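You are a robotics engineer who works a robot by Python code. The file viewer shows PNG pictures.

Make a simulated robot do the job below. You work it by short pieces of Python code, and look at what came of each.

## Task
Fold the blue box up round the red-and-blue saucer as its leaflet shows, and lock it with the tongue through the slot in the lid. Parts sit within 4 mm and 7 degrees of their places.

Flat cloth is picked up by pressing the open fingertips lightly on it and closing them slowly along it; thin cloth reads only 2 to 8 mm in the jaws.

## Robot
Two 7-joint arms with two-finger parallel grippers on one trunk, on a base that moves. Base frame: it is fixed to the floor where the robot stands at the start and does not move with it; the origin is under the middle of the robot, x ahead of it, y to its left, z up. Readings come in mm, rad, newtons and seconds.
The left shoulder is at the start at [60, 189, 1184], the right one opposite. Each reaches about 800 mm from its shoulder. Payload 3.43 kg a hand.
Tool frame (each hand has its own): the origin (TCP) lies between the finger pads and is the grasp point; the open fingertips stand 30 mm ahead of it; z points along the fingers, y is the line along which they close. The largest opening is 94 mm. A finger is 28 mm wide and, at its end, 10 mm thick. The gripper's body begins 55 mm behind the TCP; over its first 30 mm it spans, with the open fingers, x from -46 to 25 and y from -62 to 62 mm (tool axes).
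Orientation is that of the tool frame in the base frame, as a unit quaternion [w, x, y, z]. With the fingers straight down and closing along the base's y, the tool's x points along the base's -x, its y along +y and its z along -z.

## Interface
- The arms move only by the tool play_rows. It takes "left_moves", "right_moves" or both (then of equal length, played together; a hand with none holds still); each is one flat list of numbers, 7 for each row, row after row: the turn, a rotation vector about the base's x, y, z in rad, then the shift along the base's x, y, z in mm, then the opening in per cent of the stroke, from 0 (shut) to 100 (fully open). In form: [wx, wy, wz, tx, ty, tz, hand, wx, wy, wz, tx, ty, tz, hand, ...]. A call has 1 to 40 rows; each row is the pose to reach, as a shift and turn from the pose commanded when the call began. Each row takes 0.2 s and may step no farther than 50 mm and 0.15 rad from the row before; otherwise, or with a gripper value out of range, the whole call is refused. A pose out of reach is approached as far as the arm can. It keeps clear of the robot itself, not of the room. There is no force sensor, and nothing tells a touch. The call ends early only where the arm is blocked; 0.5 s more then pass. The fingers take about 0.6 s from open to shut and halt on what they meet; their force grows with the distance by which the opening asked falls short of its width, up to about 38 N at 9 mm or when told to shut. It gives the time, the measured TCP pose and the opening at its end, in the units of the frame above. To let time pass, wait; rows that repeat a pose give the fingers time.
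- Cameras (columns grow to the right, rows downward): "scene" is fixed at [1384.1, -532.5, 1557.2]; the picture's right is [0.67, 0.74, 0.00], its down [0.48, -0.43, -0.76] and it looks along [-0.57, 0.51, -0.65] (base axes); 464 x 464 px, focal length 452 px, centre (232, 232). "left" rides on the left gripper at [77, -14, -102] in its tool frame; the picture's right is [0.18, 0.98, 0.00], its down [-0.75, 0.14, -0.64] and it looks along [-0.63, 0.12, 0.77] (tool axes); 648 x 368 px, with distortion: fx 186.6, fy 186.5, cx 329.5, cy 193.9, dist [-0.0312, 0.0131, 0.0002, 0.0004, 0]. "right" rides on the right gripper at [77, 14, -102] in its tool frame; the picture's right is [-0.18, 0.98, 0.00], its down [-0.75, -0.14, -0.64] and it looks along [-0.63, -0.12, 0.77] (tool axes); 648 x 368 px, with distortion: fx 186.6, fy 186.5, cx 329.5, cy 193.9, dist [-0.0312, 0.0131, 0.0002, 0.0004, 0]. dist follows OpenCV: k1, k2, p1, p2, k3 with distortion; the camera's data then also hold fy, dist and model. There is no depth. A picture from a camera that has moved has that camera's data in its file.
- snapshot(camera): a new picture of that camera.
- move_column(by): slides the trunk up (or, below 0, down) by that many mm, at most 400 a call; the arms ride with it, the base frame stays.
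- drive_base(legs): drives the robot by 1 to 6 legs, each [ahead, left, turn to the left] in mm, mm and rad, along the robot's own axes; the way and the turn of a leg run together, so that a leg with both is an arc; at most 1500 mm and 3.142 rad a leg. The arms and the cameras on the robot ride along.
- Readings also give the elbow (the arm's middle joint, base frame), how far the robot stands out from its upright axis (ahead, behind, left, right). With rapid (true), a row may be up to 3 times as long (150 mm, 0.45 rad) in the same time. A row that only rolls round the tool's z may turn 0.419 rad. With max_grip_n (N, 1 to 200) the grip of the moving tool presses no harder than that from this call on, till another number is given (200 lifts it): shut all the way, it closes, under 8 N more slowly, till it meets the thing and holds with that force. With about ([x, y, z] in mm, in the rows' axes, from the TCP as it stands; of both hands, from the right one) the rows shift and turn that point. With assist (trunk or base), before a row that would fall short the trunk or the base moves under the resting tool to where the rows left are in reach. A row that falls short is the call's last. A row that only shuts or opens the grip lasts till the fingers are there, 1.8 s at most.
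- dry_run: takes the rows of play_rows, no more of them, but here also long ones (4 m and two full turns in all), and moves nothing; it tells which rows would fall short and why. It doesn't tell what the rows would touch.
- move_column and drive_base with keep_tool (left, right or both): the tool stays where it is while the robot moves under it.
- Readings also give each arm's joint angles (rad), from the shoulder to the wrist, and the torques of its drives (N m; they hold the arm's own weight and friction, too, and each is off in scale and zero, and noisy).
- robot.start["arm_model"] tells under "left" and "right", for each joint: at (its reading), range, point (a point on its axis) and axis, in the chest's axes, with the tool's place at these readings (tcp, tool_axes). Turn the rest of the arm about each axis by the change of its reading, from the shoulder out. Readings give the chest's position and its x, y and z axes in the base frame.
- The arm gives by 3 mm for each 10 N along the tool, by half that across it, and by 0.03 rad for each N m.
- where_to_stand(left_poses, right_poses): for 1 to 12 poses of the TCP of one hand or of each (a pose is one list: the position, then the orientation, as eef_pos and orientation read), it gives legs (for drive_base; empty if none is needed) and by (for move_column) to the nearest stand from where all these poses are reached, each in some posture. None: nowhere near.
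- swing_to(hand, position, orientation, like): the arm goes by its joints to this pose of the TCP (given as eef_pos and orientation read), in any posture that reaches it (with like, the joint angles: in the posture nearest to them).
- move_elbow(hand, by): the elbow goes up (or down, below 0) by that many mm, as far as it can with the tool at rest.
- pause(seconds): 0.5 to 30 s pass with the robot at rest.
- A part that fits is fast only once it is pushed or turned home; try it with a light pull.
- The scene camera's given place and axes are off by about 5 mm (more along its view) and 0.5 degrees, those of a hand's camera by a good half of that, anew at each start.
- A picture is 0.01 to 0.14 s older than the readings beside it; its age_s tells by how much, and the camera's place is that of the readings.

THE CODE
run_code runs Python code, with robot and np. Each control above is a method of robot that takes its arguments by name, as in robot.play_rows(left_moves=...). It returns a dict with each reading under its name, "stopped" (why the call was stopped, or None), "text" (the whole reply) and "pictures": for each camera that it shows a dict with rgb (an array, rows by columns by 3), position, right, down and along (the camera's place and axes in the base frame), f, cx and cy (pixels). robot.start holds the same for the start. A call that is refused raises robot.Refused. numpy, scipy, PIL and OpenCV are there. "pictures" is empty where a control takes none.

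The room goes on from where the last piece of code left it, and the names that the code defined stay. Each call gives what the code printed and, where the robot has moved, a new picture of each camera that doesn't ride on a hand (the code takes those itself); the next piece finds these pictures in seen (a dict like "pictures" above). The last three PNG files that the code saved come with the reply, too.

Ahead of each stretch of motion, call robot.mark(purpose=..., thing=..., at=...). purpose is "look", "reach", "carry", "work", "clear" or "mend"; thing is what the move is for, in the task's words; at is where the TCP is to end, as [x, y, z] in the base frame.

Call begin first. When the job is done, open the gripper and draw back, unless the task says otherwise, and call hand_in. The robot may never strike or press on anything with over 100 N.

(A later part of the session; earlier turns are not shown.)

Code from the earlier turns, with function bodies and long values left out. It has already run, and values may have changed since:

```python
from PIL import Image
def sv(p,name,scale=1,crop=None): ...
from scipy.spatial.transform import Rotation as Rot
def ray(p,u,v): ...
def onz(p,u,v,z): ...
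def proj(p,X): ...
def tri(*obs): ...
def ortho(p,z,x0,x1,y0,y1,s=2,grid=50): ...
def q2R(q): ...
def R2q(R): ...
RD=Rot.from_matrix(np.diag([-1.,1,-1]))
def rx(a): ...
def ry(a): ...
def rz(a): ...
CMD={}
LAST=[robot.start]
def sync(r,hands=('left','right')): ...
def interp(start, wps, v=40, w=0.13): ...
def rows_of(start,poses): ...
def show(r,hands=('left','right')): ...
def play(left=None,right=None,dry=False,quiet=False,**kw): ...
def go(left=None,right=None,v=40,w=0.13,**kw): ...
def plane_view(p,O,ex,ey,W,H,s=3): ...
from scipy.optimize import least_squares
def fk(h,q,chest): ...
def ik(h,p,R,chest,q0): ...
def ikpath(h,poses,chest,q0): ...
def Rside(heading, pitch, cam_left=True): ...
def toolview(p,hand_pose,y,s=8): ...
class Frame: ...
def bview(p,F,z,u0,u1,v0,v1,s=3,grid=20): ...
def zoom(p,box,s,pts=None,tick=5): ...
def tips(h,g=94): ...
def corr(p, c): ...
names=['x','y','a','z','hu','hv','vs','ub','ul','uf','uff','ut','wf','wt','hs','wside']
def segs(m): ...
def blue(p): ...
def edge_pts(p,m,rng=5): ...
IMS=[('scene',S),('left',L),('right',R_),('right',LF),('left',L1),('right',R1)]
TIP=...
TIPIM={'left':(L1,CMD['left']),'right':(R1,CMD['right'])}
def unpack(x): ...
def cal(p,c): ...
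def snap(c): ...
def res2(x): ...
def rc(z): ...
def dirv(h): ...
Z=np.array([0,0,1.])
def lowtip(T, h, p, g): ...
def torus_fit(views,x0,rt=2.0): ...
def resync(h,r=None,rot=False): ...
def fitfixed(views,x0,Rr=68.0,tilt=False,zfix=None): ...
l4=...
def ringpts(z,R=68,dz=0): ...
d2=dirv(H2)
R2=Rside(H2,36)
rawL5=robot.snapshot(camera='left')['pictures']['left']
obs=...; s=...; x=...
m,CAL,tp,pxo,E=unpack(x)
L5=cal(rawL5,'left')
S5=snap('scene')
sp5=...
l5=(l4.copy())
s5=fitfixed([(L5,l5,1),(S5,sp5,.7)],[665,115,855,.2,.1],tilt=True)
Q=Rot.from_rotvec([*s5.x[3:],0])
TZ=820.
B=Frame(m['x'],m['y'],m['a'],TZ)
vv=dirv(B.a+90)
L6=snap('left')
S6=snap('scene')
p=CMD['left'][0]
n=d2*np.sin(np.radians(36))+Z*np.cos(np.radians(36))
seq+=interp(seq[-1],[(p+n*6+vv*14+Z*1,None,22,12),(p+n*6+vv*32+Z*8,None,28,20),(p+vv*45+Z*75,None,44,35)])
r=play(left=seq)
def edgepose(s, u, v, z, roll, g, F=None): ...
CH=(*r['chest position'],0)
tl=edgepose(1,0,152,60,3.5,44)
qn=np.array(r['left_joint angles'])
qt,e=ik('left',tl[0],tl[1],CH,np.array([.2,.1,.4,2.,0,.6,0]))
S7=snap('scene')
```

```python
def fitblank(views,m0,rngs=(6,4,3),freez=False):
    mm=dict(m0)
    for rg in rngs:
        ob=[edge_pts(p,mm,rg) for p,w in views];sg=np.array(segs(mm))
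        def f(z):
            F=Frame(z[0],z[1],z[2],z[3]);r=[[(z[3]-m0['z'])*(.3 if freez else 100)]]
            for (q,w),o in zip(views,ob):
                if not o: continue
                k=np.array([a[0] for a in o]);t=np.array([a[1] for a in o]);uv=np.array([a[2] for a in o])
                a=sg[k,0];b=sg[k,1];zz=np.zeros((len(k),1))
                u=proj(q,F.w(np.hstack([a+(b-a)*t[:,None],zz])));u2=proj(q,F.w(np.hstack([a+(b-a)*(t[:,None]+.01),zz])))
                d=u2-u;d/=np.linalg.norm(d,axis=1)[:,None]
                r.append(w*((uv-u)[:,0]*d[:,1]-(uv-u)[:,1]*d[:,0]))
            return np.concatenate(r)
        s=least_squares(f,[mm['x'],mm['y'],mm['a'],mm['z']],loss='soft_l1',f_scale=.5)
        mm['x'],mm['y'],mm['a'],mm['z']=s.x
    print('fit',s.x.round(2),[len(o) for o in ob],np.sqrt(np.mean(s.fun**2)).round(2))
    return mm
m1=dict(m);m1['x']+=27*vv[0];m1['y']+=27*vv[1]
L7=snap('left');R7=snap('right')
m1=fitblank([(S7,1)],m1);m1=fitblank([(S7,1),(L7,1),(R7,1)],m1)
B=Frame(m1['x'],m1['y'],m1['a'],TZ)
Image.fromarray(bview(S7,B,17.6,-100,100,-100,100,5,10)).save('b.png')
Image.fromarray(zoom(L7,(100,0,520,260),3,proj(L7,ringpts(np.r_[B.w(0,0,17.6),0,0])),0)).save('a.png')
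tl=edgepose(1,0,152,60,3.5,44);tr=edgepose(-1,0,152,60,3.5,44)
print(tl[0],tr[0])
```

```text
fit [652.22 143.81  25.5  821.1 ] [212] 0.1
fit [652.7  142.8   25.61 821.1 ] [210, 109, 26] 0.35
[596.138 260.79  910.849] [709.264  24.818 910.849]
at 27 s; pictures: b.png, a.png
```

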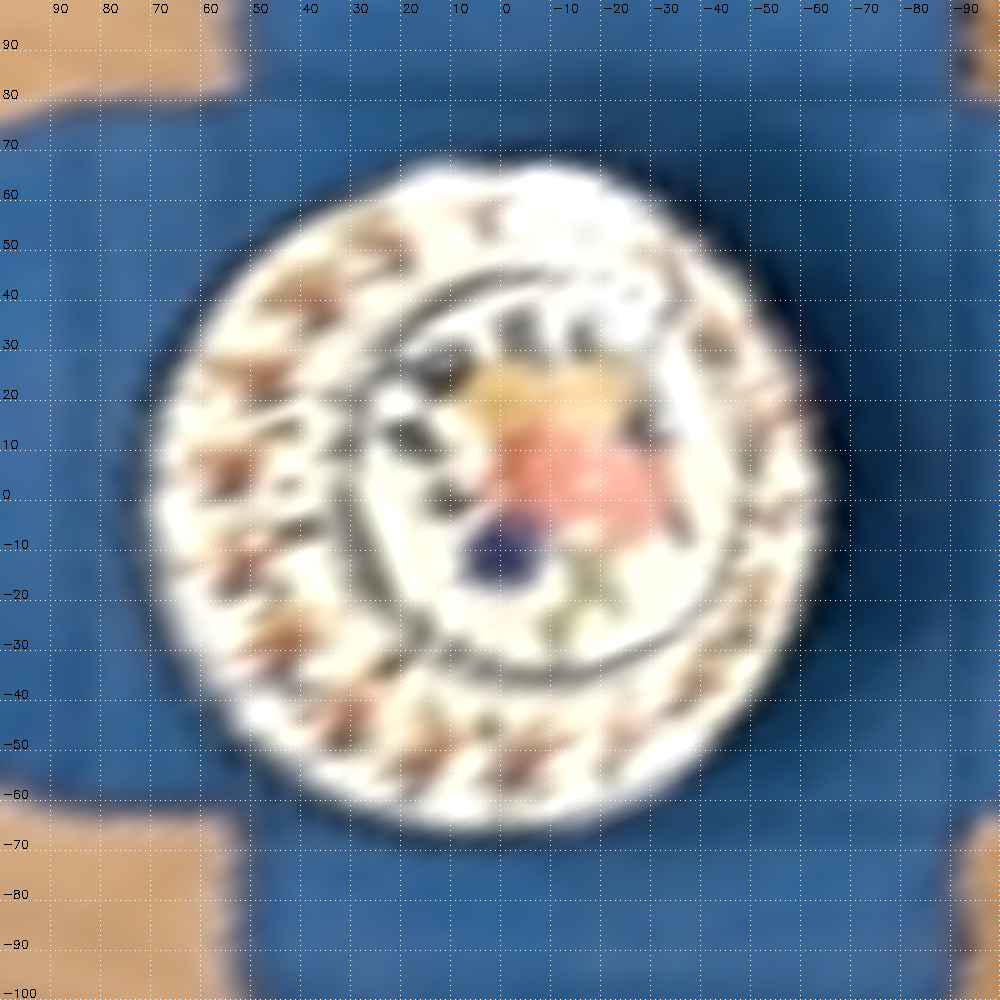

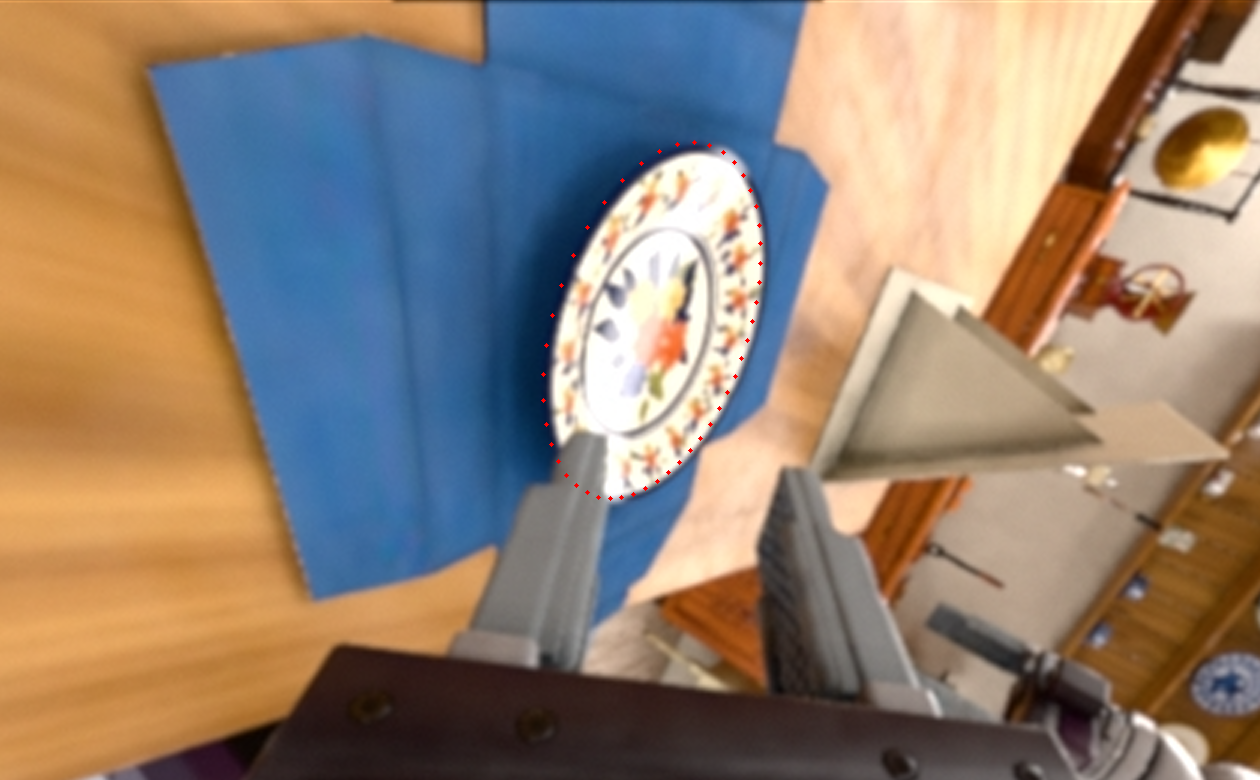

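```python
Image.fromarray(bview(L7,B,1.1,-110,100,40,170,6,10)).save('a.png')
Image.fromarray(bview(S7,B,1.1,-180,110,-160,170,3.5,10)).save('b.png')
Image.fromarray(zoom(R7,(330,90,560,260),5,None,0)[::-1,::-1]).save('c.png')
```

```text
at 27 s; pictures: a.png, b.png, c.png
```

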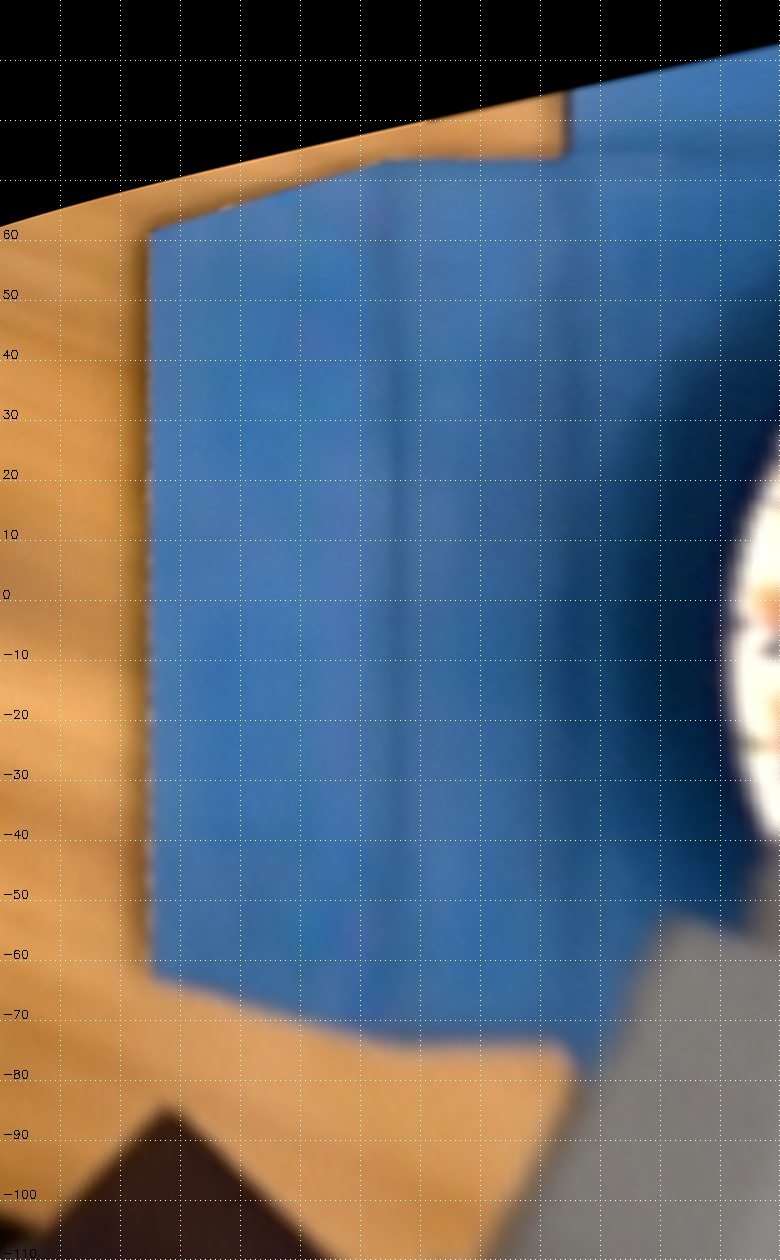

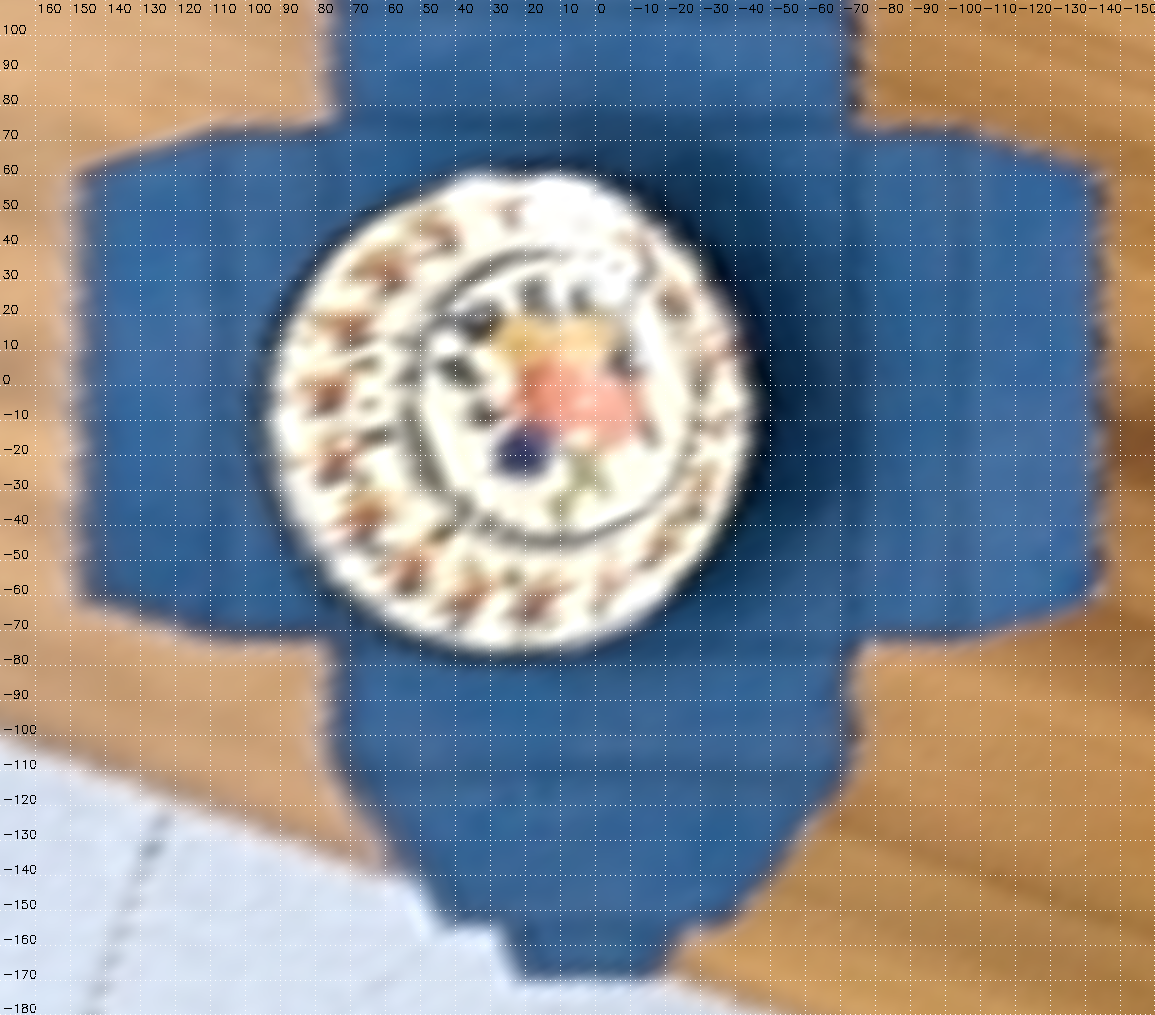

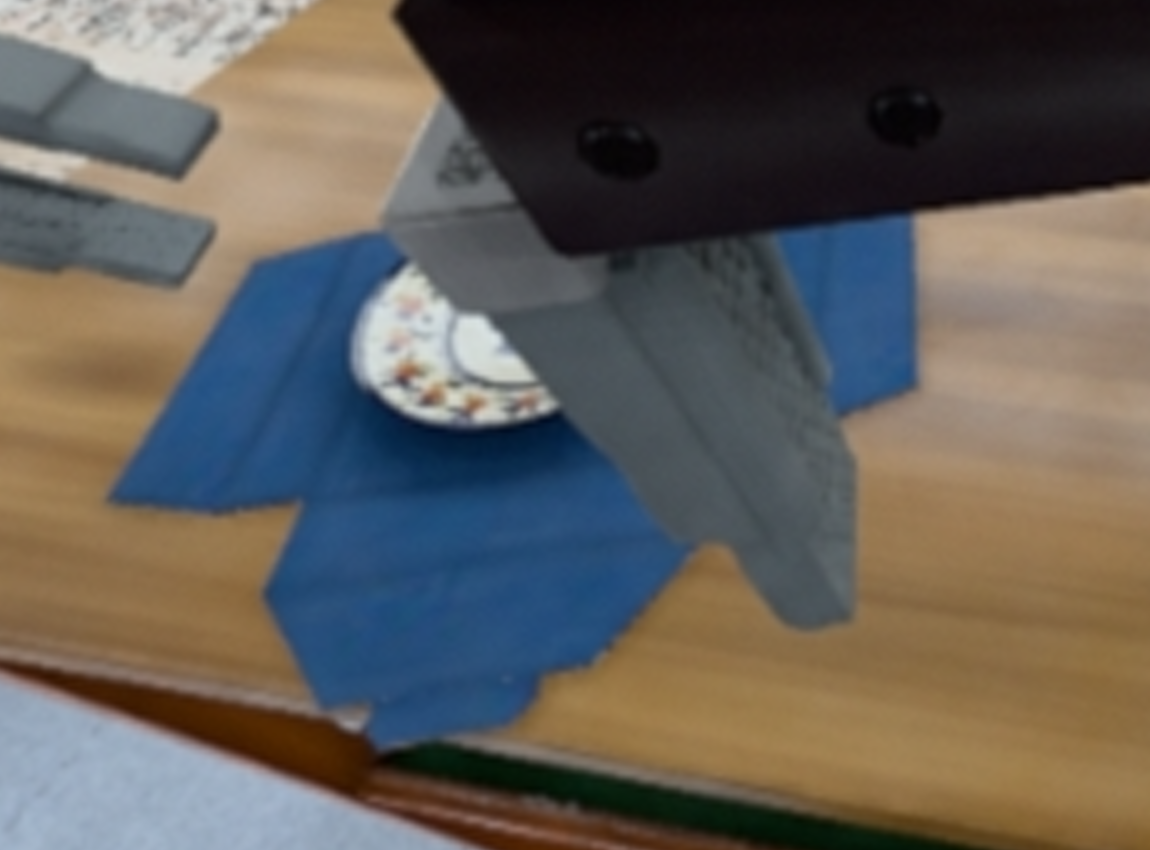

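```python
r=LAST[0];CH=(*r['chest position'],0)
tl=edgepose(1,0,152,55,3.5,44);tr=edgepose(-1,0,152,25,3.5,44)
qt,e=ik('left',tl[0],tl[1],CH,np.array([.2,.1,.4,2.,0,.6,0]))
robot.mark(purpose='reach',thing='side flaps of the blue box',at=[float(a) for a in tl[0]])
r=robot.swing_to(hand='left',position=[float(a) for a in tl[0]],orientation=R2q(tl[1]),like=[float(a) for a in qt])
LAST[0]=r;CMD['left']=tl;show(r)
tl2=edgepose(1,0,152,25,3.5,44)
Wr=[edgepose(-1,-30,160,90,3.5,44),tr+(25,)]
sr=interp(CMD['right'],Wr);sl=interp(CMD['left'],[tl2+(30/len(sr)+.01,)])
r=play(sl,sr,dry=True)
if 'every row' in r['text']:
    robot.mark(purpose='reach',thing='side flaps of the blue box',at=[float(a) for a in tr[0]])
    r=play(sl,sr)
    L8=snap('left');R8=snap('right')
    Image.fromarray(L8['rgb']).rotate(180).resize((1296,736),Image.LANCZOS).save('a.png')
    Image.fromarray(R8['rgb']).rotate(180).resize((1296,736),Image.LANCZOS).save('b.png')
```

```text
left pos [596.2 260.7 905.6] err [ 0.1 -0.1 -0.2] rot err [ 0.2  0.  -0.1] w 43.3 q [0.29 0.26 0.46 1.96 0.13 0.45 0.04]
right pos [ 548.1 -140.6 1011.8] err [-0.8  1.3 -0.5] rot err [0.1 0.  0. ] w 94.0 q [-0.21 -0.06  0.29  2.16  0.    0.75 -0.24]
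t 29.9 stopped None
every row is in reach
left pos [595.6 261.1 875.7] err [-0.5  0.3 -0.1] rot err [ 0.2  0.  -0.1] w 43.3 q [0.29 0.31 0.51 1.94 0.16 0.37 0.01]
right pos [709.   25.  875.4] err [-0.3  0.2 -0.4] rot err [-0.1  0.2  0.2] w 44.2 q [-0.46  0.79  0.24  1.34  0.09  0.78 -0.05]
t 32.8 stopped None
at 33 s; pictures: scene, a.png, b.png
```

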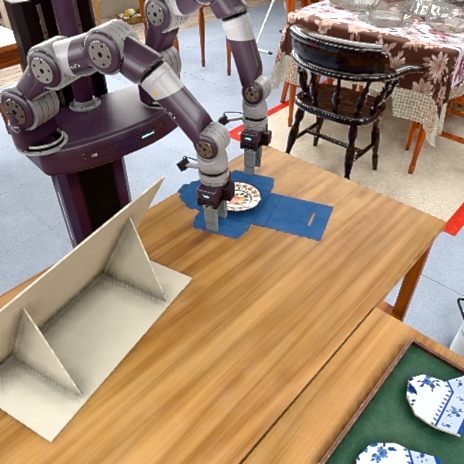

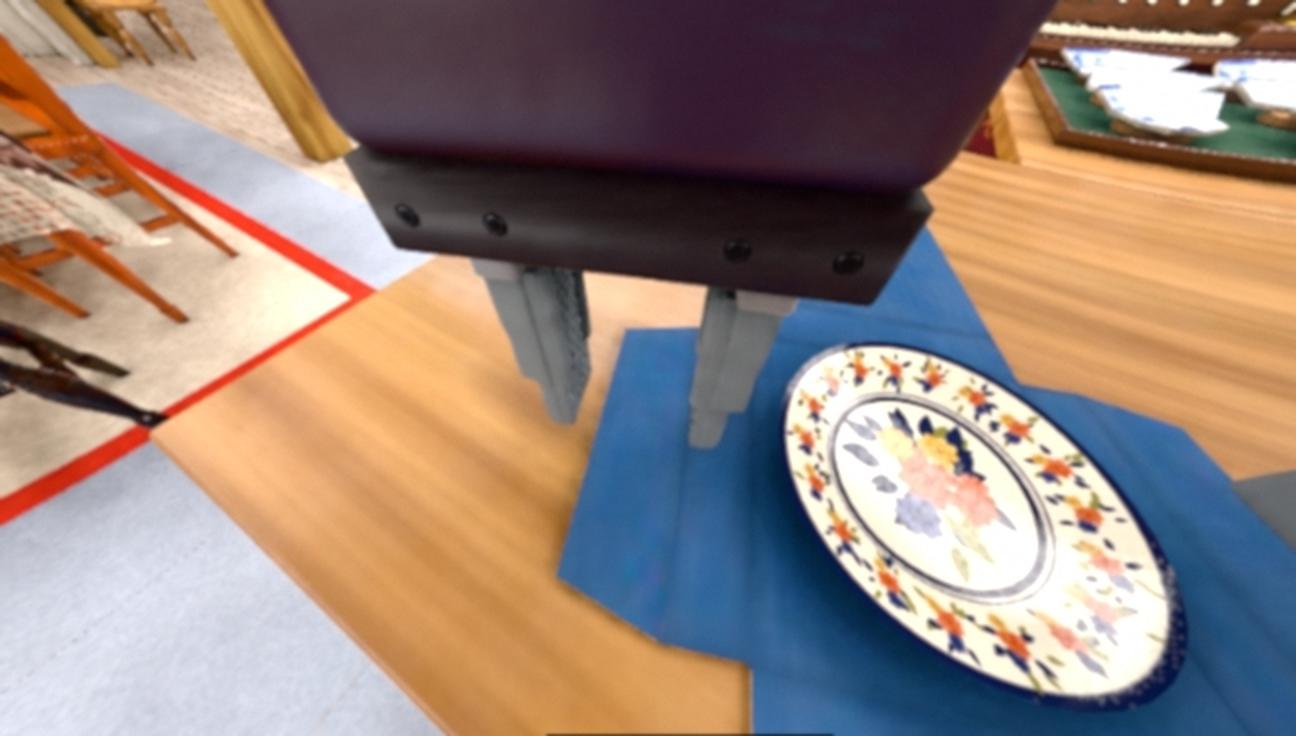

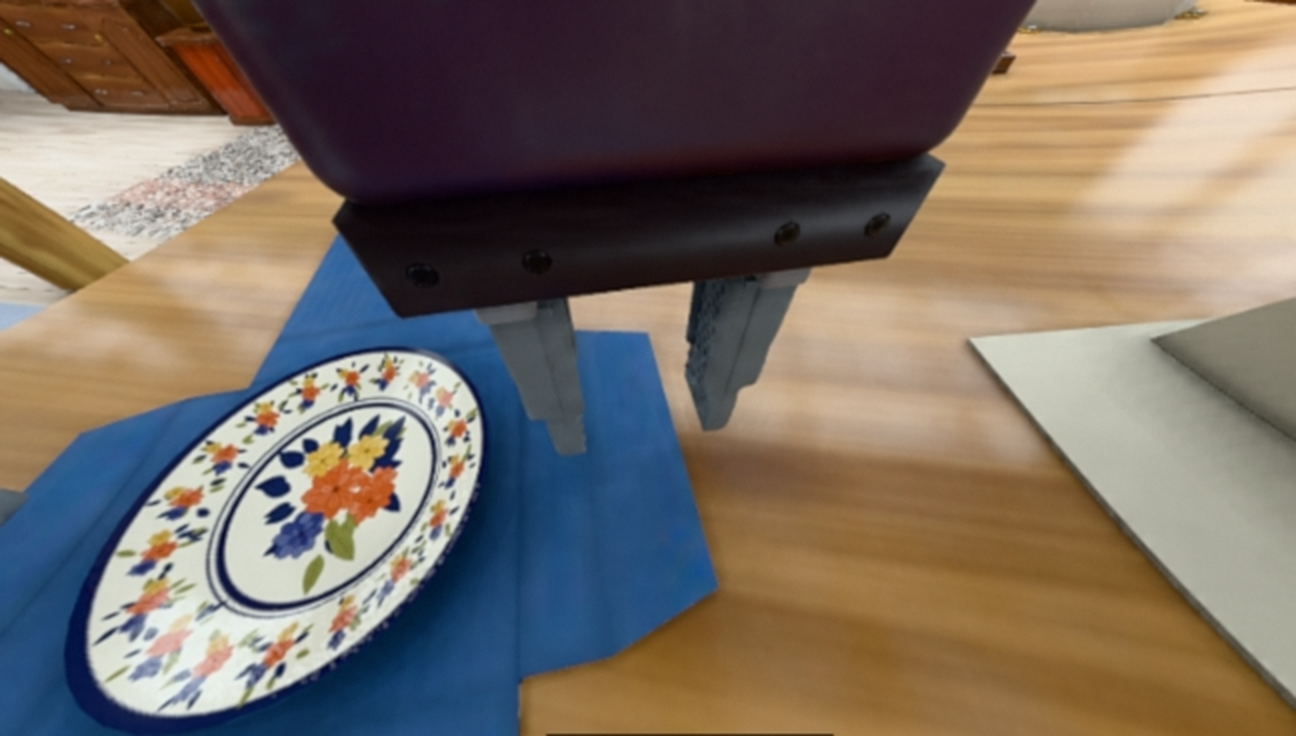

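```python
m2=fitblank([(L8,1),(R8,1)],m1,freez=True)
B=Frame(m2['x'],m2['y'],m2['a'],TZ)
Image.fromarray(np.vstack([bview(L8,B,1.1,-100,90,-160,160,3.5,10),bview(R8,B,1.1,-100,90,-160,160,3.5,10)])).save('a.png')
# saucer centre from matched points
def unrot(u,v): return (647.5-(u/2-.0),367.5-(v/2-.0))
for a,b in [((920,517),(297,535)),((962,562),(313,573)),((935,478),(330,492))]:
    X,e=tri((L8,*unrot(*a)),(R8,*unrot(*b)));print(B.l(X),e)
Image.fromarray(np.hstack([bview(L8,B,17.6,-80,80,-80,80,4,10),bview(R8,B,17.6,-80,80,-80,80,4,10)])).save('b.png')
```

```text
fit [650.5  143.4   26.1  821.96] [81, 49] 0.44
[-15.654  10.152   9.953] [1.6, 1.6]
[-30.213  -0.679   9.73 ] [0.9, 0.9]
[-0.27   0.908 12.373] [0.4, 0.4]
at 33 s; pictures: a.png, b.png
```

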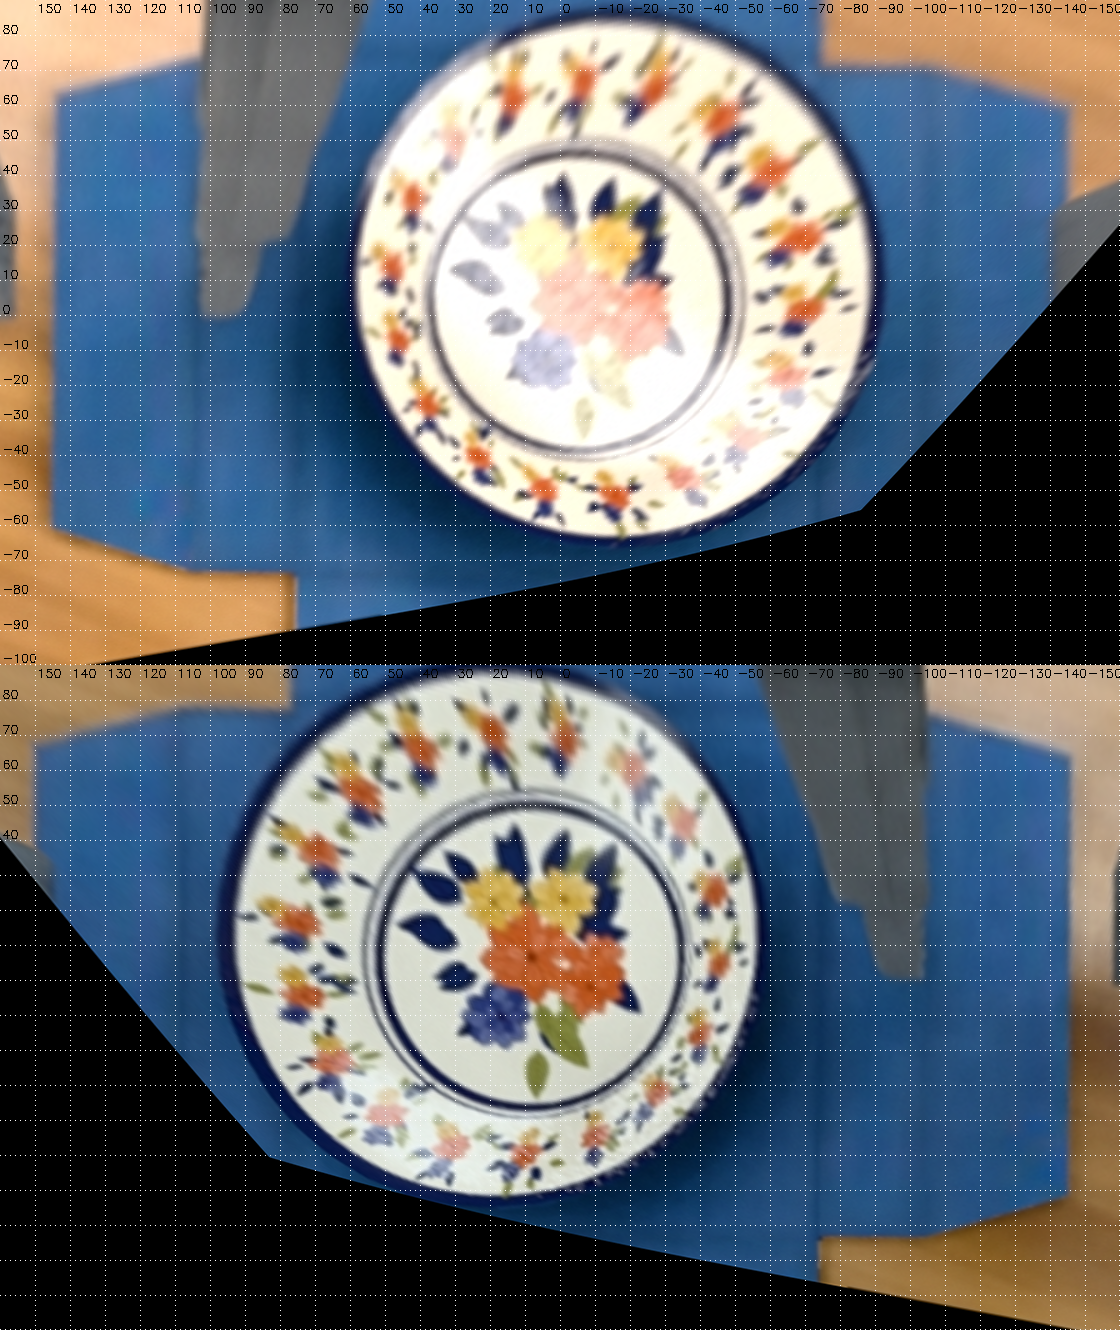

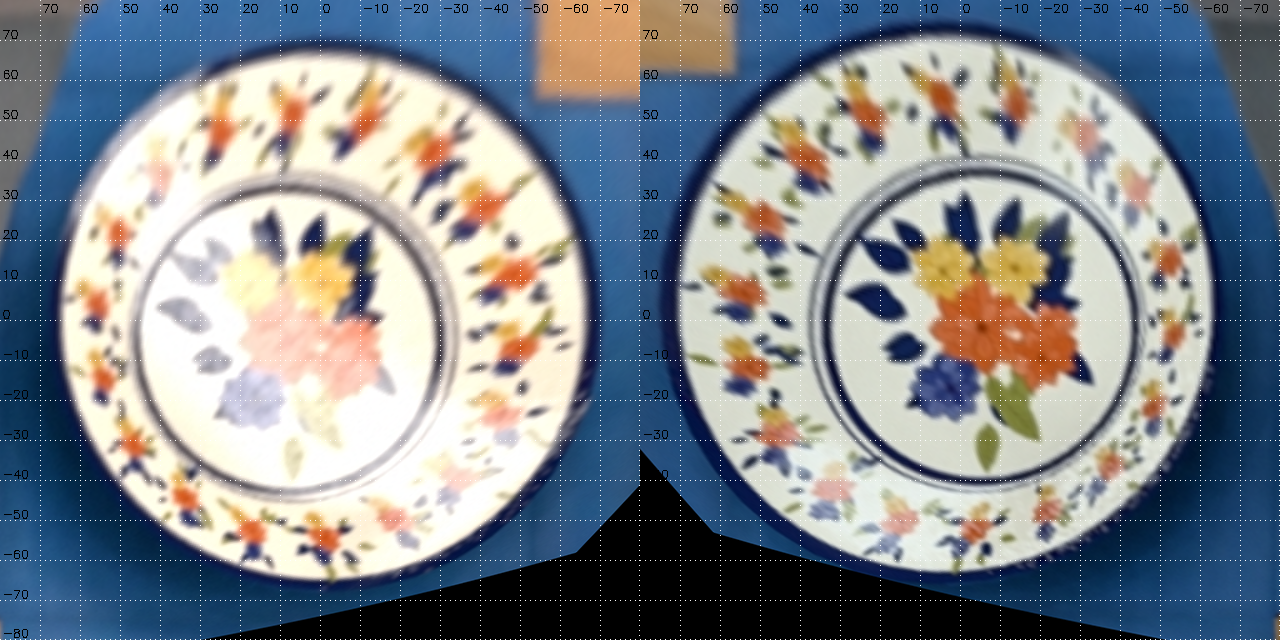

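```python
def uncal(p,c):
    # undo cal()
    q=dict(p);q['cx']=p['cx']+.5;q['cy']=p['cy']+.5
    A2=np.stack([p['right'],p['down'],p['along']],1);A=A2@Rot.from_rotvec(CAL[c][3:6]).as_matrix().T
    q['position']=p['position']-A@CAL[c][:3];q['right'],q['down'],q['along']=A.T;return q
if len(IMS)==7:
    IMS+=[('scene',uncal(S7,'scene')),('left',uncal(L7,'left')),('right',uncal(R7,'right')),('left',uncal(L8,'left')),('right',uncal(R8,'right'))]
NI=len(IMS)
xx=np.r_[x[:39],m2['x'],m2['y'],m2['a'],x[39:],np.zeros(30)]
def unpack2(x):
    m=dict(zip(names,x[:16]));C={c:x[16+6*i:22+6*i] for i,c in enumerate(['scene','left','right'])}
    mb=dict(m);mb['x'],mb['y'],mb['a']=x[39:42]
    return m,mb,C,x[34:37],x[37:39],x[42:].reshape(-1,6)
sg0=np.array(segs(m));leftflap=[k for k in range(len(sg0)) if sg0[k][:,1].max()>120]
for it in range(2):
    ma,mb,C,tp,pxo,E=unpack2(xx)
    obs=[[o for o in edge_pts(corr(corr(p,C[c]),E[i]),ma if i<7 else mb,5 if i>5 else 3.5) if i<7 or o[0] not in leftflap] for i,(c,p) in enumerate(IMS)]
    def res3(x):
        ma,mb,C,tp,pxo,E=unpack2(x);sg=np.array(segs(ma));r=[]
        for i,((c,p),ob) in enumerate(zip(IMS,obs)):
            mm=ma if i<7 else mb;F=Frame(mm['x'],mm['y'],mm['a'],mm['z'])
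            r.append(E[i]/np.array([.5]*3+[.0015]*3))
            if not ob: continue
            q=corr(corr(p,C[c]),E[i]);k=np.array([o[0] for o in ob]);t=np.array([o[1] for o in ob]);uv=np.array([o[2] for o in ob])+.5
            a=sg[k,0];b=sg[k,1];z=np.zeros((len(k),1))
            u=proj(q,F.w(np.hstack([a+(b-a)*t[:,None],z])));u2=proj(q,F.w(np.hstack([a+(b-a)*(t[:,None]+.01),z])))
            d=u2-u;d/=np.linalg.norm(d,axis=1)[:,None]
            r.append(((uv-u)[:,0]*d[:,1]-(uv-u)[:,1]*d[:,0])/.6)
        for h in TIP:
            p,(P,R,_)=TIPIM[h]
            X=[P+R.apply([sx*(14+tp[0]),sy*(47+tp[1]),30+tp[2]]) for sy in(-1,1) for sx in(-1,1)]
            r.append((proj(corr(p,C[h]),X)-np.array(TIP[h])-.5).ravel()/.7)
        r+=[tp/np.array([1,1,.7]),pxo,[ma['ub'],ma['wt']-24],C['scene']/np.array([4,4,7,.007,.007,.007]),C['left']/np.array([2,2,3,.004,.004,.004]),C['right']/np.array([2,2,3,.004,.004,.004])]
        return np.concatenate(r)
    s=least_squares(res3,xx,loss='soft_l1',x_scale='jac');xx=s.x
ma,mb,C,tp,pxo,E=unpack2(xx)
print([len(o) for o in obs],np.sqrt(np.mean(s.fun**2)))
print({k:round(float(v),1) for k,v in mb.items()});print(C,tp);print(np.c_[E[:,:3],E[:,3:]*1000].round(1))
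print(np.sqrt(np.diag(np.linalg.pinv(s.jac.T@s.jac)))[:4])
CAL=C;m2=mb;B=Frame(mb['x'],mb['y'],mb['a'],TZ)
L8=cal(IMS[10][1],'left');R8=cal(IMS[11][1],'right')
zc=mb['z']-TZ
Image.fromarray(np.vstack([bview(L8,B,zc,-100,90,-160,160,3.5,10),bview(R8,B,zc,-100,90,-160,160,3.5,10)])).save('a.png')
Image.fromarray(np.hstack([bview(L8,B,21,-80,80,-80,80,4,10),bview(R8,B,21,-80,80,-80,80,4,10)])).save('b.png')
```

```text
[216, 147, 77, 112, 152, 72, 61, 162, 78, 26, 55, 61] 0.26016130571800583
{'x': 651.4, 'y': 143.6, 'a': 25.6, 'z': 821.3, 'hu': 73.4, 'hv': 74.7, 'vs': 145.0, 'ub': 0.0, 'ul': 253.1, 'uf': 109.6, 'uff': 154.5, 'ut': 169.6, 'wf': 40.0, 'wt': 24.0, 'hs': 105.2, 'wside': 61.4}
{'scene': array([ 0.346,  1.404, -0.589,  0.001,  0.   ,  0.004]), 'left': array([ 0.395, -1.693, -0.913, -0.005, -0.   , -0.001]), 'right': array([ 1.301,  0.611,  1.038, -0.   , -0.002,  0.002])} [-0.265  0.886 -0.795]
[[ 0.   0.  -0.  -0.2  0.2  0.3]
 [ 0.1  0.2 -0.1 -0.4  0.4 -0.5]
 [-0.2  0.1  0.  -0.5 -1.1  0.9]
 [ 0.1 -0.  -0.1  0.4  1.1  0. ]
 [-0.4 -0.2 -0.1 -0.7 -0.2  0.3]
 [ 0.1  0.1 -0.2 -0.6  2.2  0.4]
 [ 0.2  0.1 -0.6  0.3  0.   0.9]
 [-0.  -0.   0.   0.2 -0.2 -0.2]
 [-0.3  0.2  0.2  0.4 -1.8 -1.5]
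 [-0.2 -0.2  0.   0.3 -0.5 -0.4]
 [-0.4  0.9  0.4 -1.9 -0.   0.1]
 [ 0.2 -0.7  0.3  1.2 -1.3 -0.4]]
[0.421 0.472 0.093 0.66 ]
at 33 s; pictures: a.png, b.png
```

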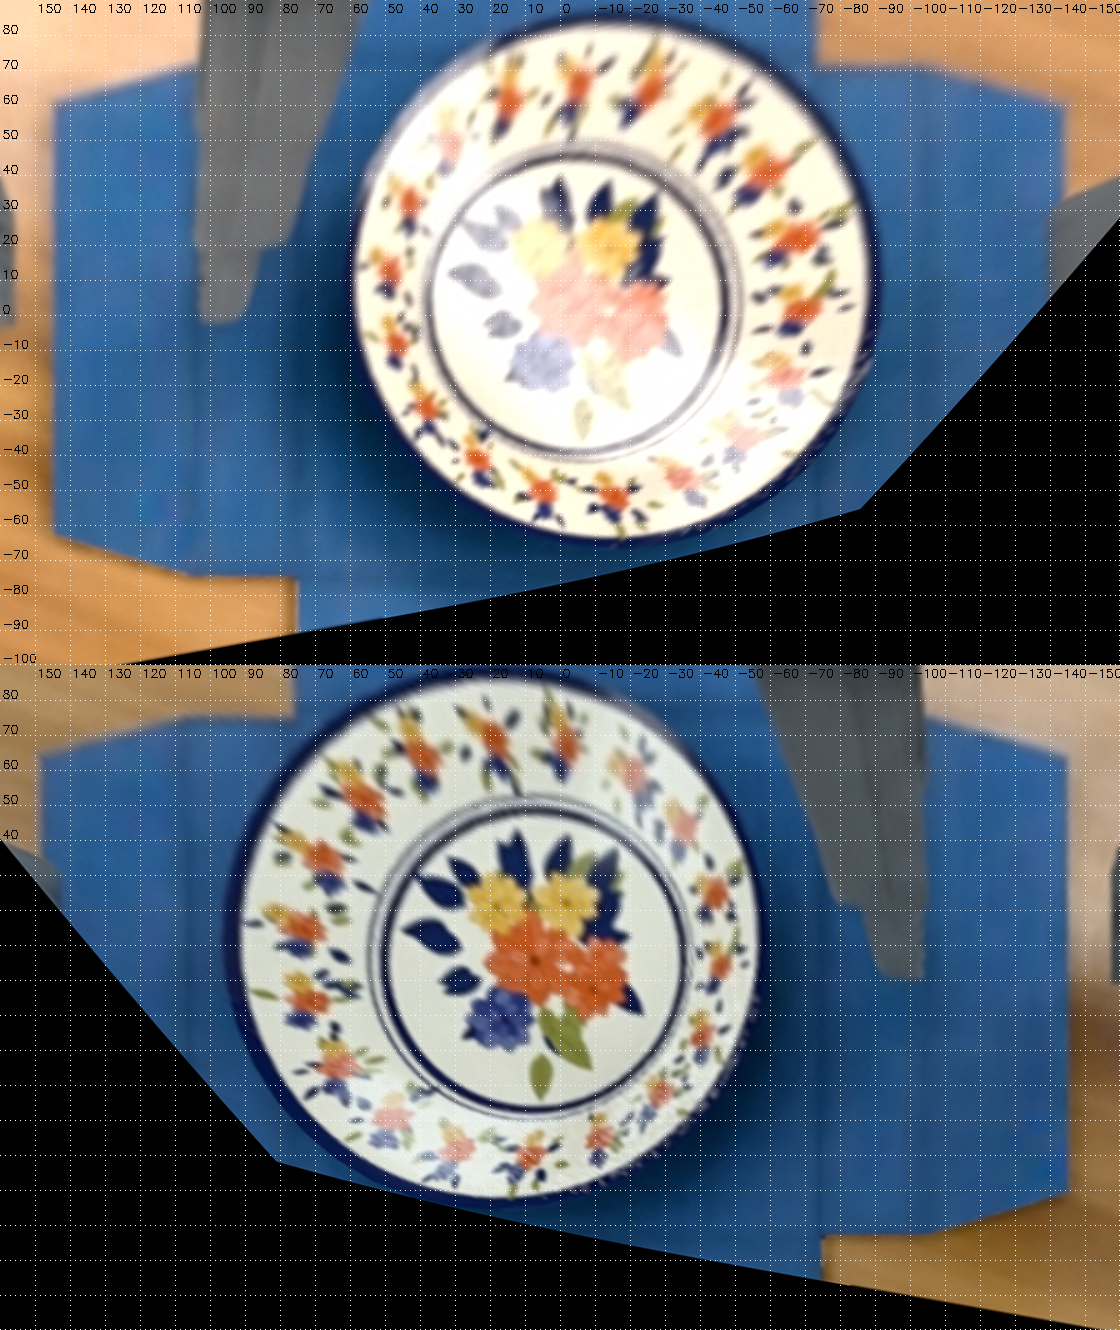

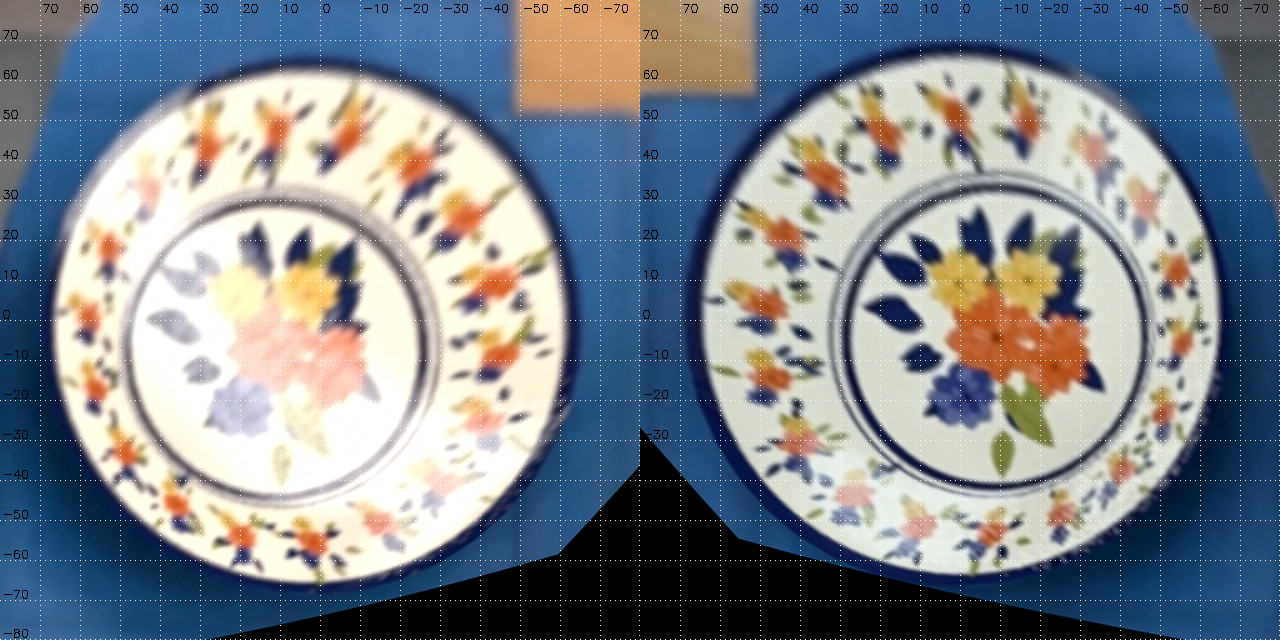

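```python
def tipnow(h,r=None,F=None):
    r=r or LAST[0];s=1 if h=='left' else -1;F=F or B
    R=q2R(r[h+'_orientation']);g=r[h+'_gripper_width']
    return F.l(np.array(r[h+'_eef_pos'])+R.apply([0,s*(g/2+1),29.5]))
def both(pts,v=10,**kw):
    # pts: (v,z,roll,g) mirrored for the two hands
    sl=[edgepose(1,UL,a+DV,b,c,d) for a,b,c,d in pts];sr=[edgepose(-1,UL,a-DV,b,c,d) for a,b,c,d in pts]
    r=play(sl,sr,**kw)
    print('tips',tipnow('left'),tipnow('right'));print(r['left_joint torques'],r['right_joint torques']);return r
UL=0;DV=0
def pair(box=(250,110,410,240),s=4.5,name='a.png'):
    a=snap('left');b=snap('right')
    Image.fromarray(np.hstack([zoom(a,box,s,None,0)[::-1,::-1],zoom(b,box,s,None,0)[::-1,::-1]])).save(name);return a,b
print(LAST[0]['left_joint torques'],LAST[0]['right_joint torques'])
robot.mark(purpose='reach',thing='side flaps of the blue box',at=[float(a) for a in edgepose(1,0,149,-1,3.5,44)[0]])
r=both([(151,14,3.5,44),(150,6,3.5,44),(149.3,1.5,3.5,44),(149,-1,3.5,44)])
L9,R9=pair()
```

```text
[0.5, -13.64, -5.46, -2.55, 0.06, 0.21, 0.03] [0.42, -14.81, -9.96, -3.99, 0.15, 0.18, 0.07]
left pos [597.1 258.3 851.1] err [ 0.9 -0.6  1.3] rot err [ 0.5 -0.  -0.1] w 43.7 q [ 0.28  0.37  0.54  1.92  0.18  0.3  -0.01]
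right pos [704.6  28.4 852.2] err [-1.9  0.2  2.4] rot err [-0.2 -0.  -0. ] w 44.3 q [-0.46  0.83  0.26  1.33  0.09  0.72 -0.04]
t 33.9 stopped None
tips [  0.685 148.129   0.404] [  -1.732 -148.279    1.414]
[-0.05, -10.79, -4.1, -1.49, 0.1, 0.61, 0.09] [-0.85, -11.85, -7.74, -3.05, 0.55, -0.09, 0.1]
at 34 s; pictures: scene, a.png
```

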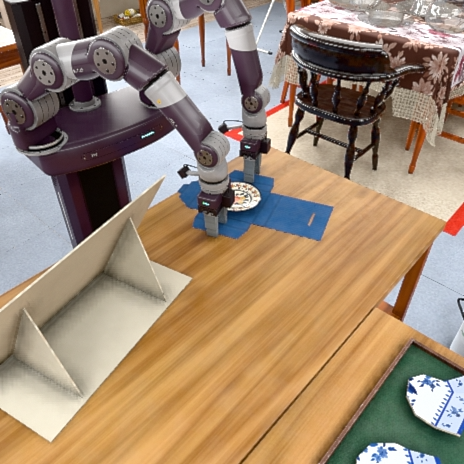

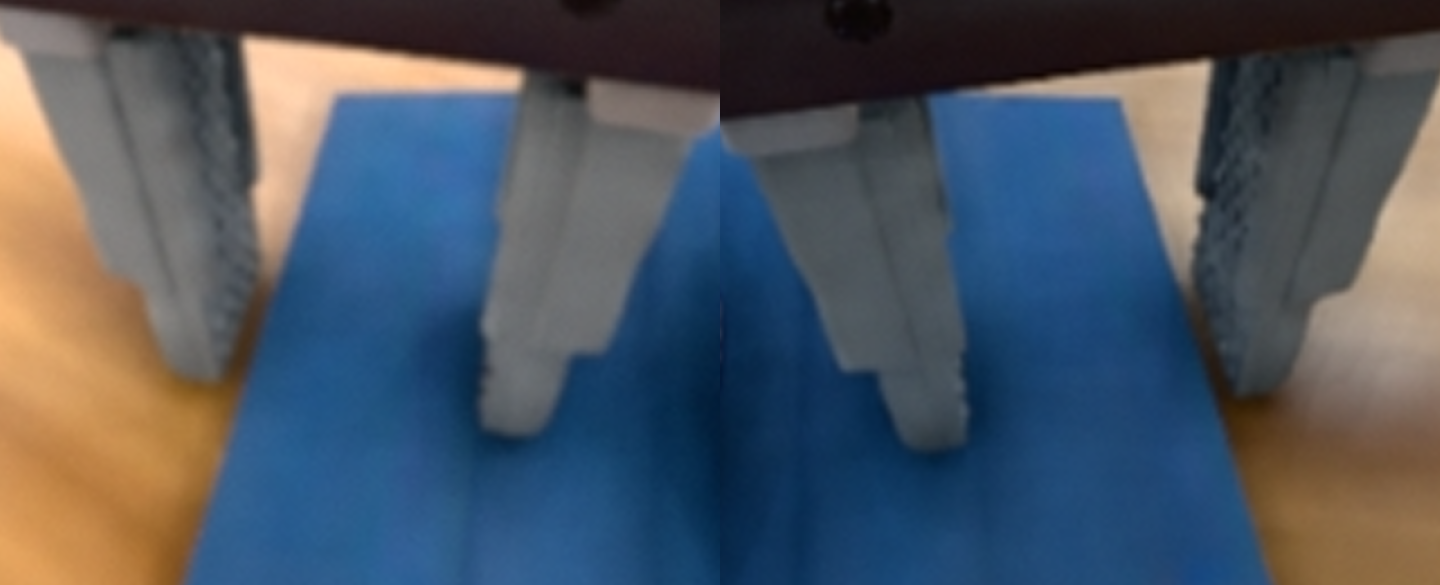

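```python
DZ={'left':0.,'right':0.8}
def both(pts,**kw):
    sl=[edgepose(1,UL,a+DV,b+DZ['left'],c,d) for a,b,c,d in pts];sr=[edgepose(-1,UL,a-DV,b+DZ['right'],c,d) for a,b,c,d in pts]
    r=play(sl,sr,**kw)
    print('tips',tipnow('left'),tipnow('right'));print(r['left_joint torques'],r['right_joint torques']);return r
robot.mark(purpose='work',thing='side walls of the blue box',at=[float(a) for a in edgepose(1,0,144,0,3.5,44)[0]])
r=both([(147.5,-.6,3.5,44),(146,-.5,3.5,44),(144.3,-.5,3.5,44)])
L10,R10=pair()
```

```text
left pos [597.1 255.  852.4] err [-1.2  0.3  2.1] rot err [ 0.5  0.2 -0.1] w 44.2 q [0.27 0.38 0.54 1.92 0.16 0.31 0.02]
right pos [704.1  31.6 851.9] err [-0.4 -0.9  0.8] rot err [-0.2 -0.  -0. ] w 44.4 q [-0.47  0.83  0.26  1.33  0.08  0.73 -0.04]
t 34.8 stopped None
tips [ -0.842 145.489   1.752] [  -0.802 -145.226    1.111]
[-0.91, -12.19, -5.23, -2.52, 0.26, 0.09, 0.04] [-1.13, -14.58, -8.27, -2.9, 0.58, 0.21, 0.02]
at 35 s; pictures: scene, a.png
```

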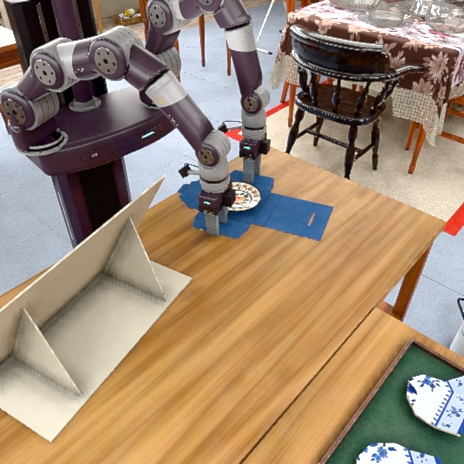

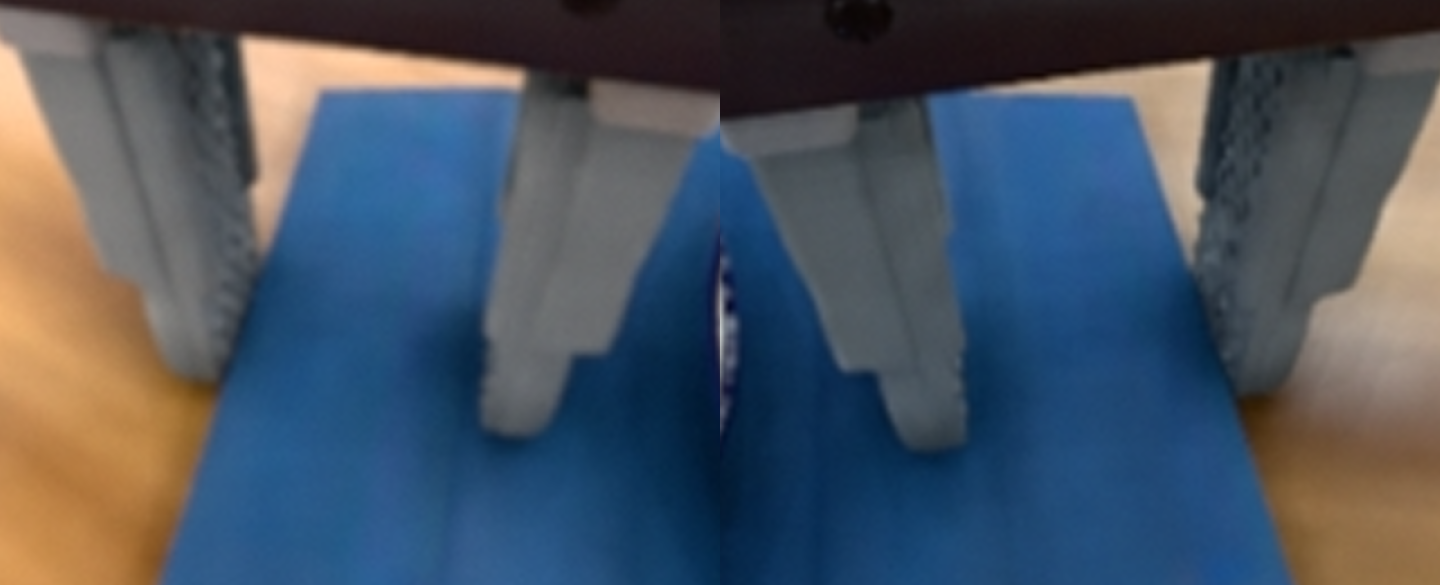

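```python
robot.mark(purpose='work',thing='side walls of the blue box',at=[float(a) for a in edgepose(1,0,141,12,3.5,44)[0]])
r=both([(143.4,0,3.5,44),(143.0,2,3.5,44),(142.6,5,3.5,44),(141.9,8.5,3.5,44),(141,12,3.5,44)])
L11,R11=pair((230,40,430,240),3.6)
```

```text
left pos [599.6 253.4 862.9] err [-0.1  1.7  0.1] rot err [ 0.6  0.3 -0. ] w 44.9 q [0.26 0.35 0.52 1.93 0.14 0.34 0.05]
right pos [702.4  32.2 864.1] err [-0.7 -3.3  0.5] rot err [-0.4 -0.2 -0.1] w 45.3 q [-0.48  0.8   0.25  1.34  0.08  0.74 -0.02]
t 36.2 stopped None
tips [  0.634 143.39   12.286] [  -2.09  -144.534   13.38 ]
[-2.38, -13.76, -6.16, -3.94, 0.53, -0.15, 0.05] [-4.4, -14.27, -9.62, -3.98, 1.7, 0.12, 0.08]
at 36 s; pictures: scene, a.png
```

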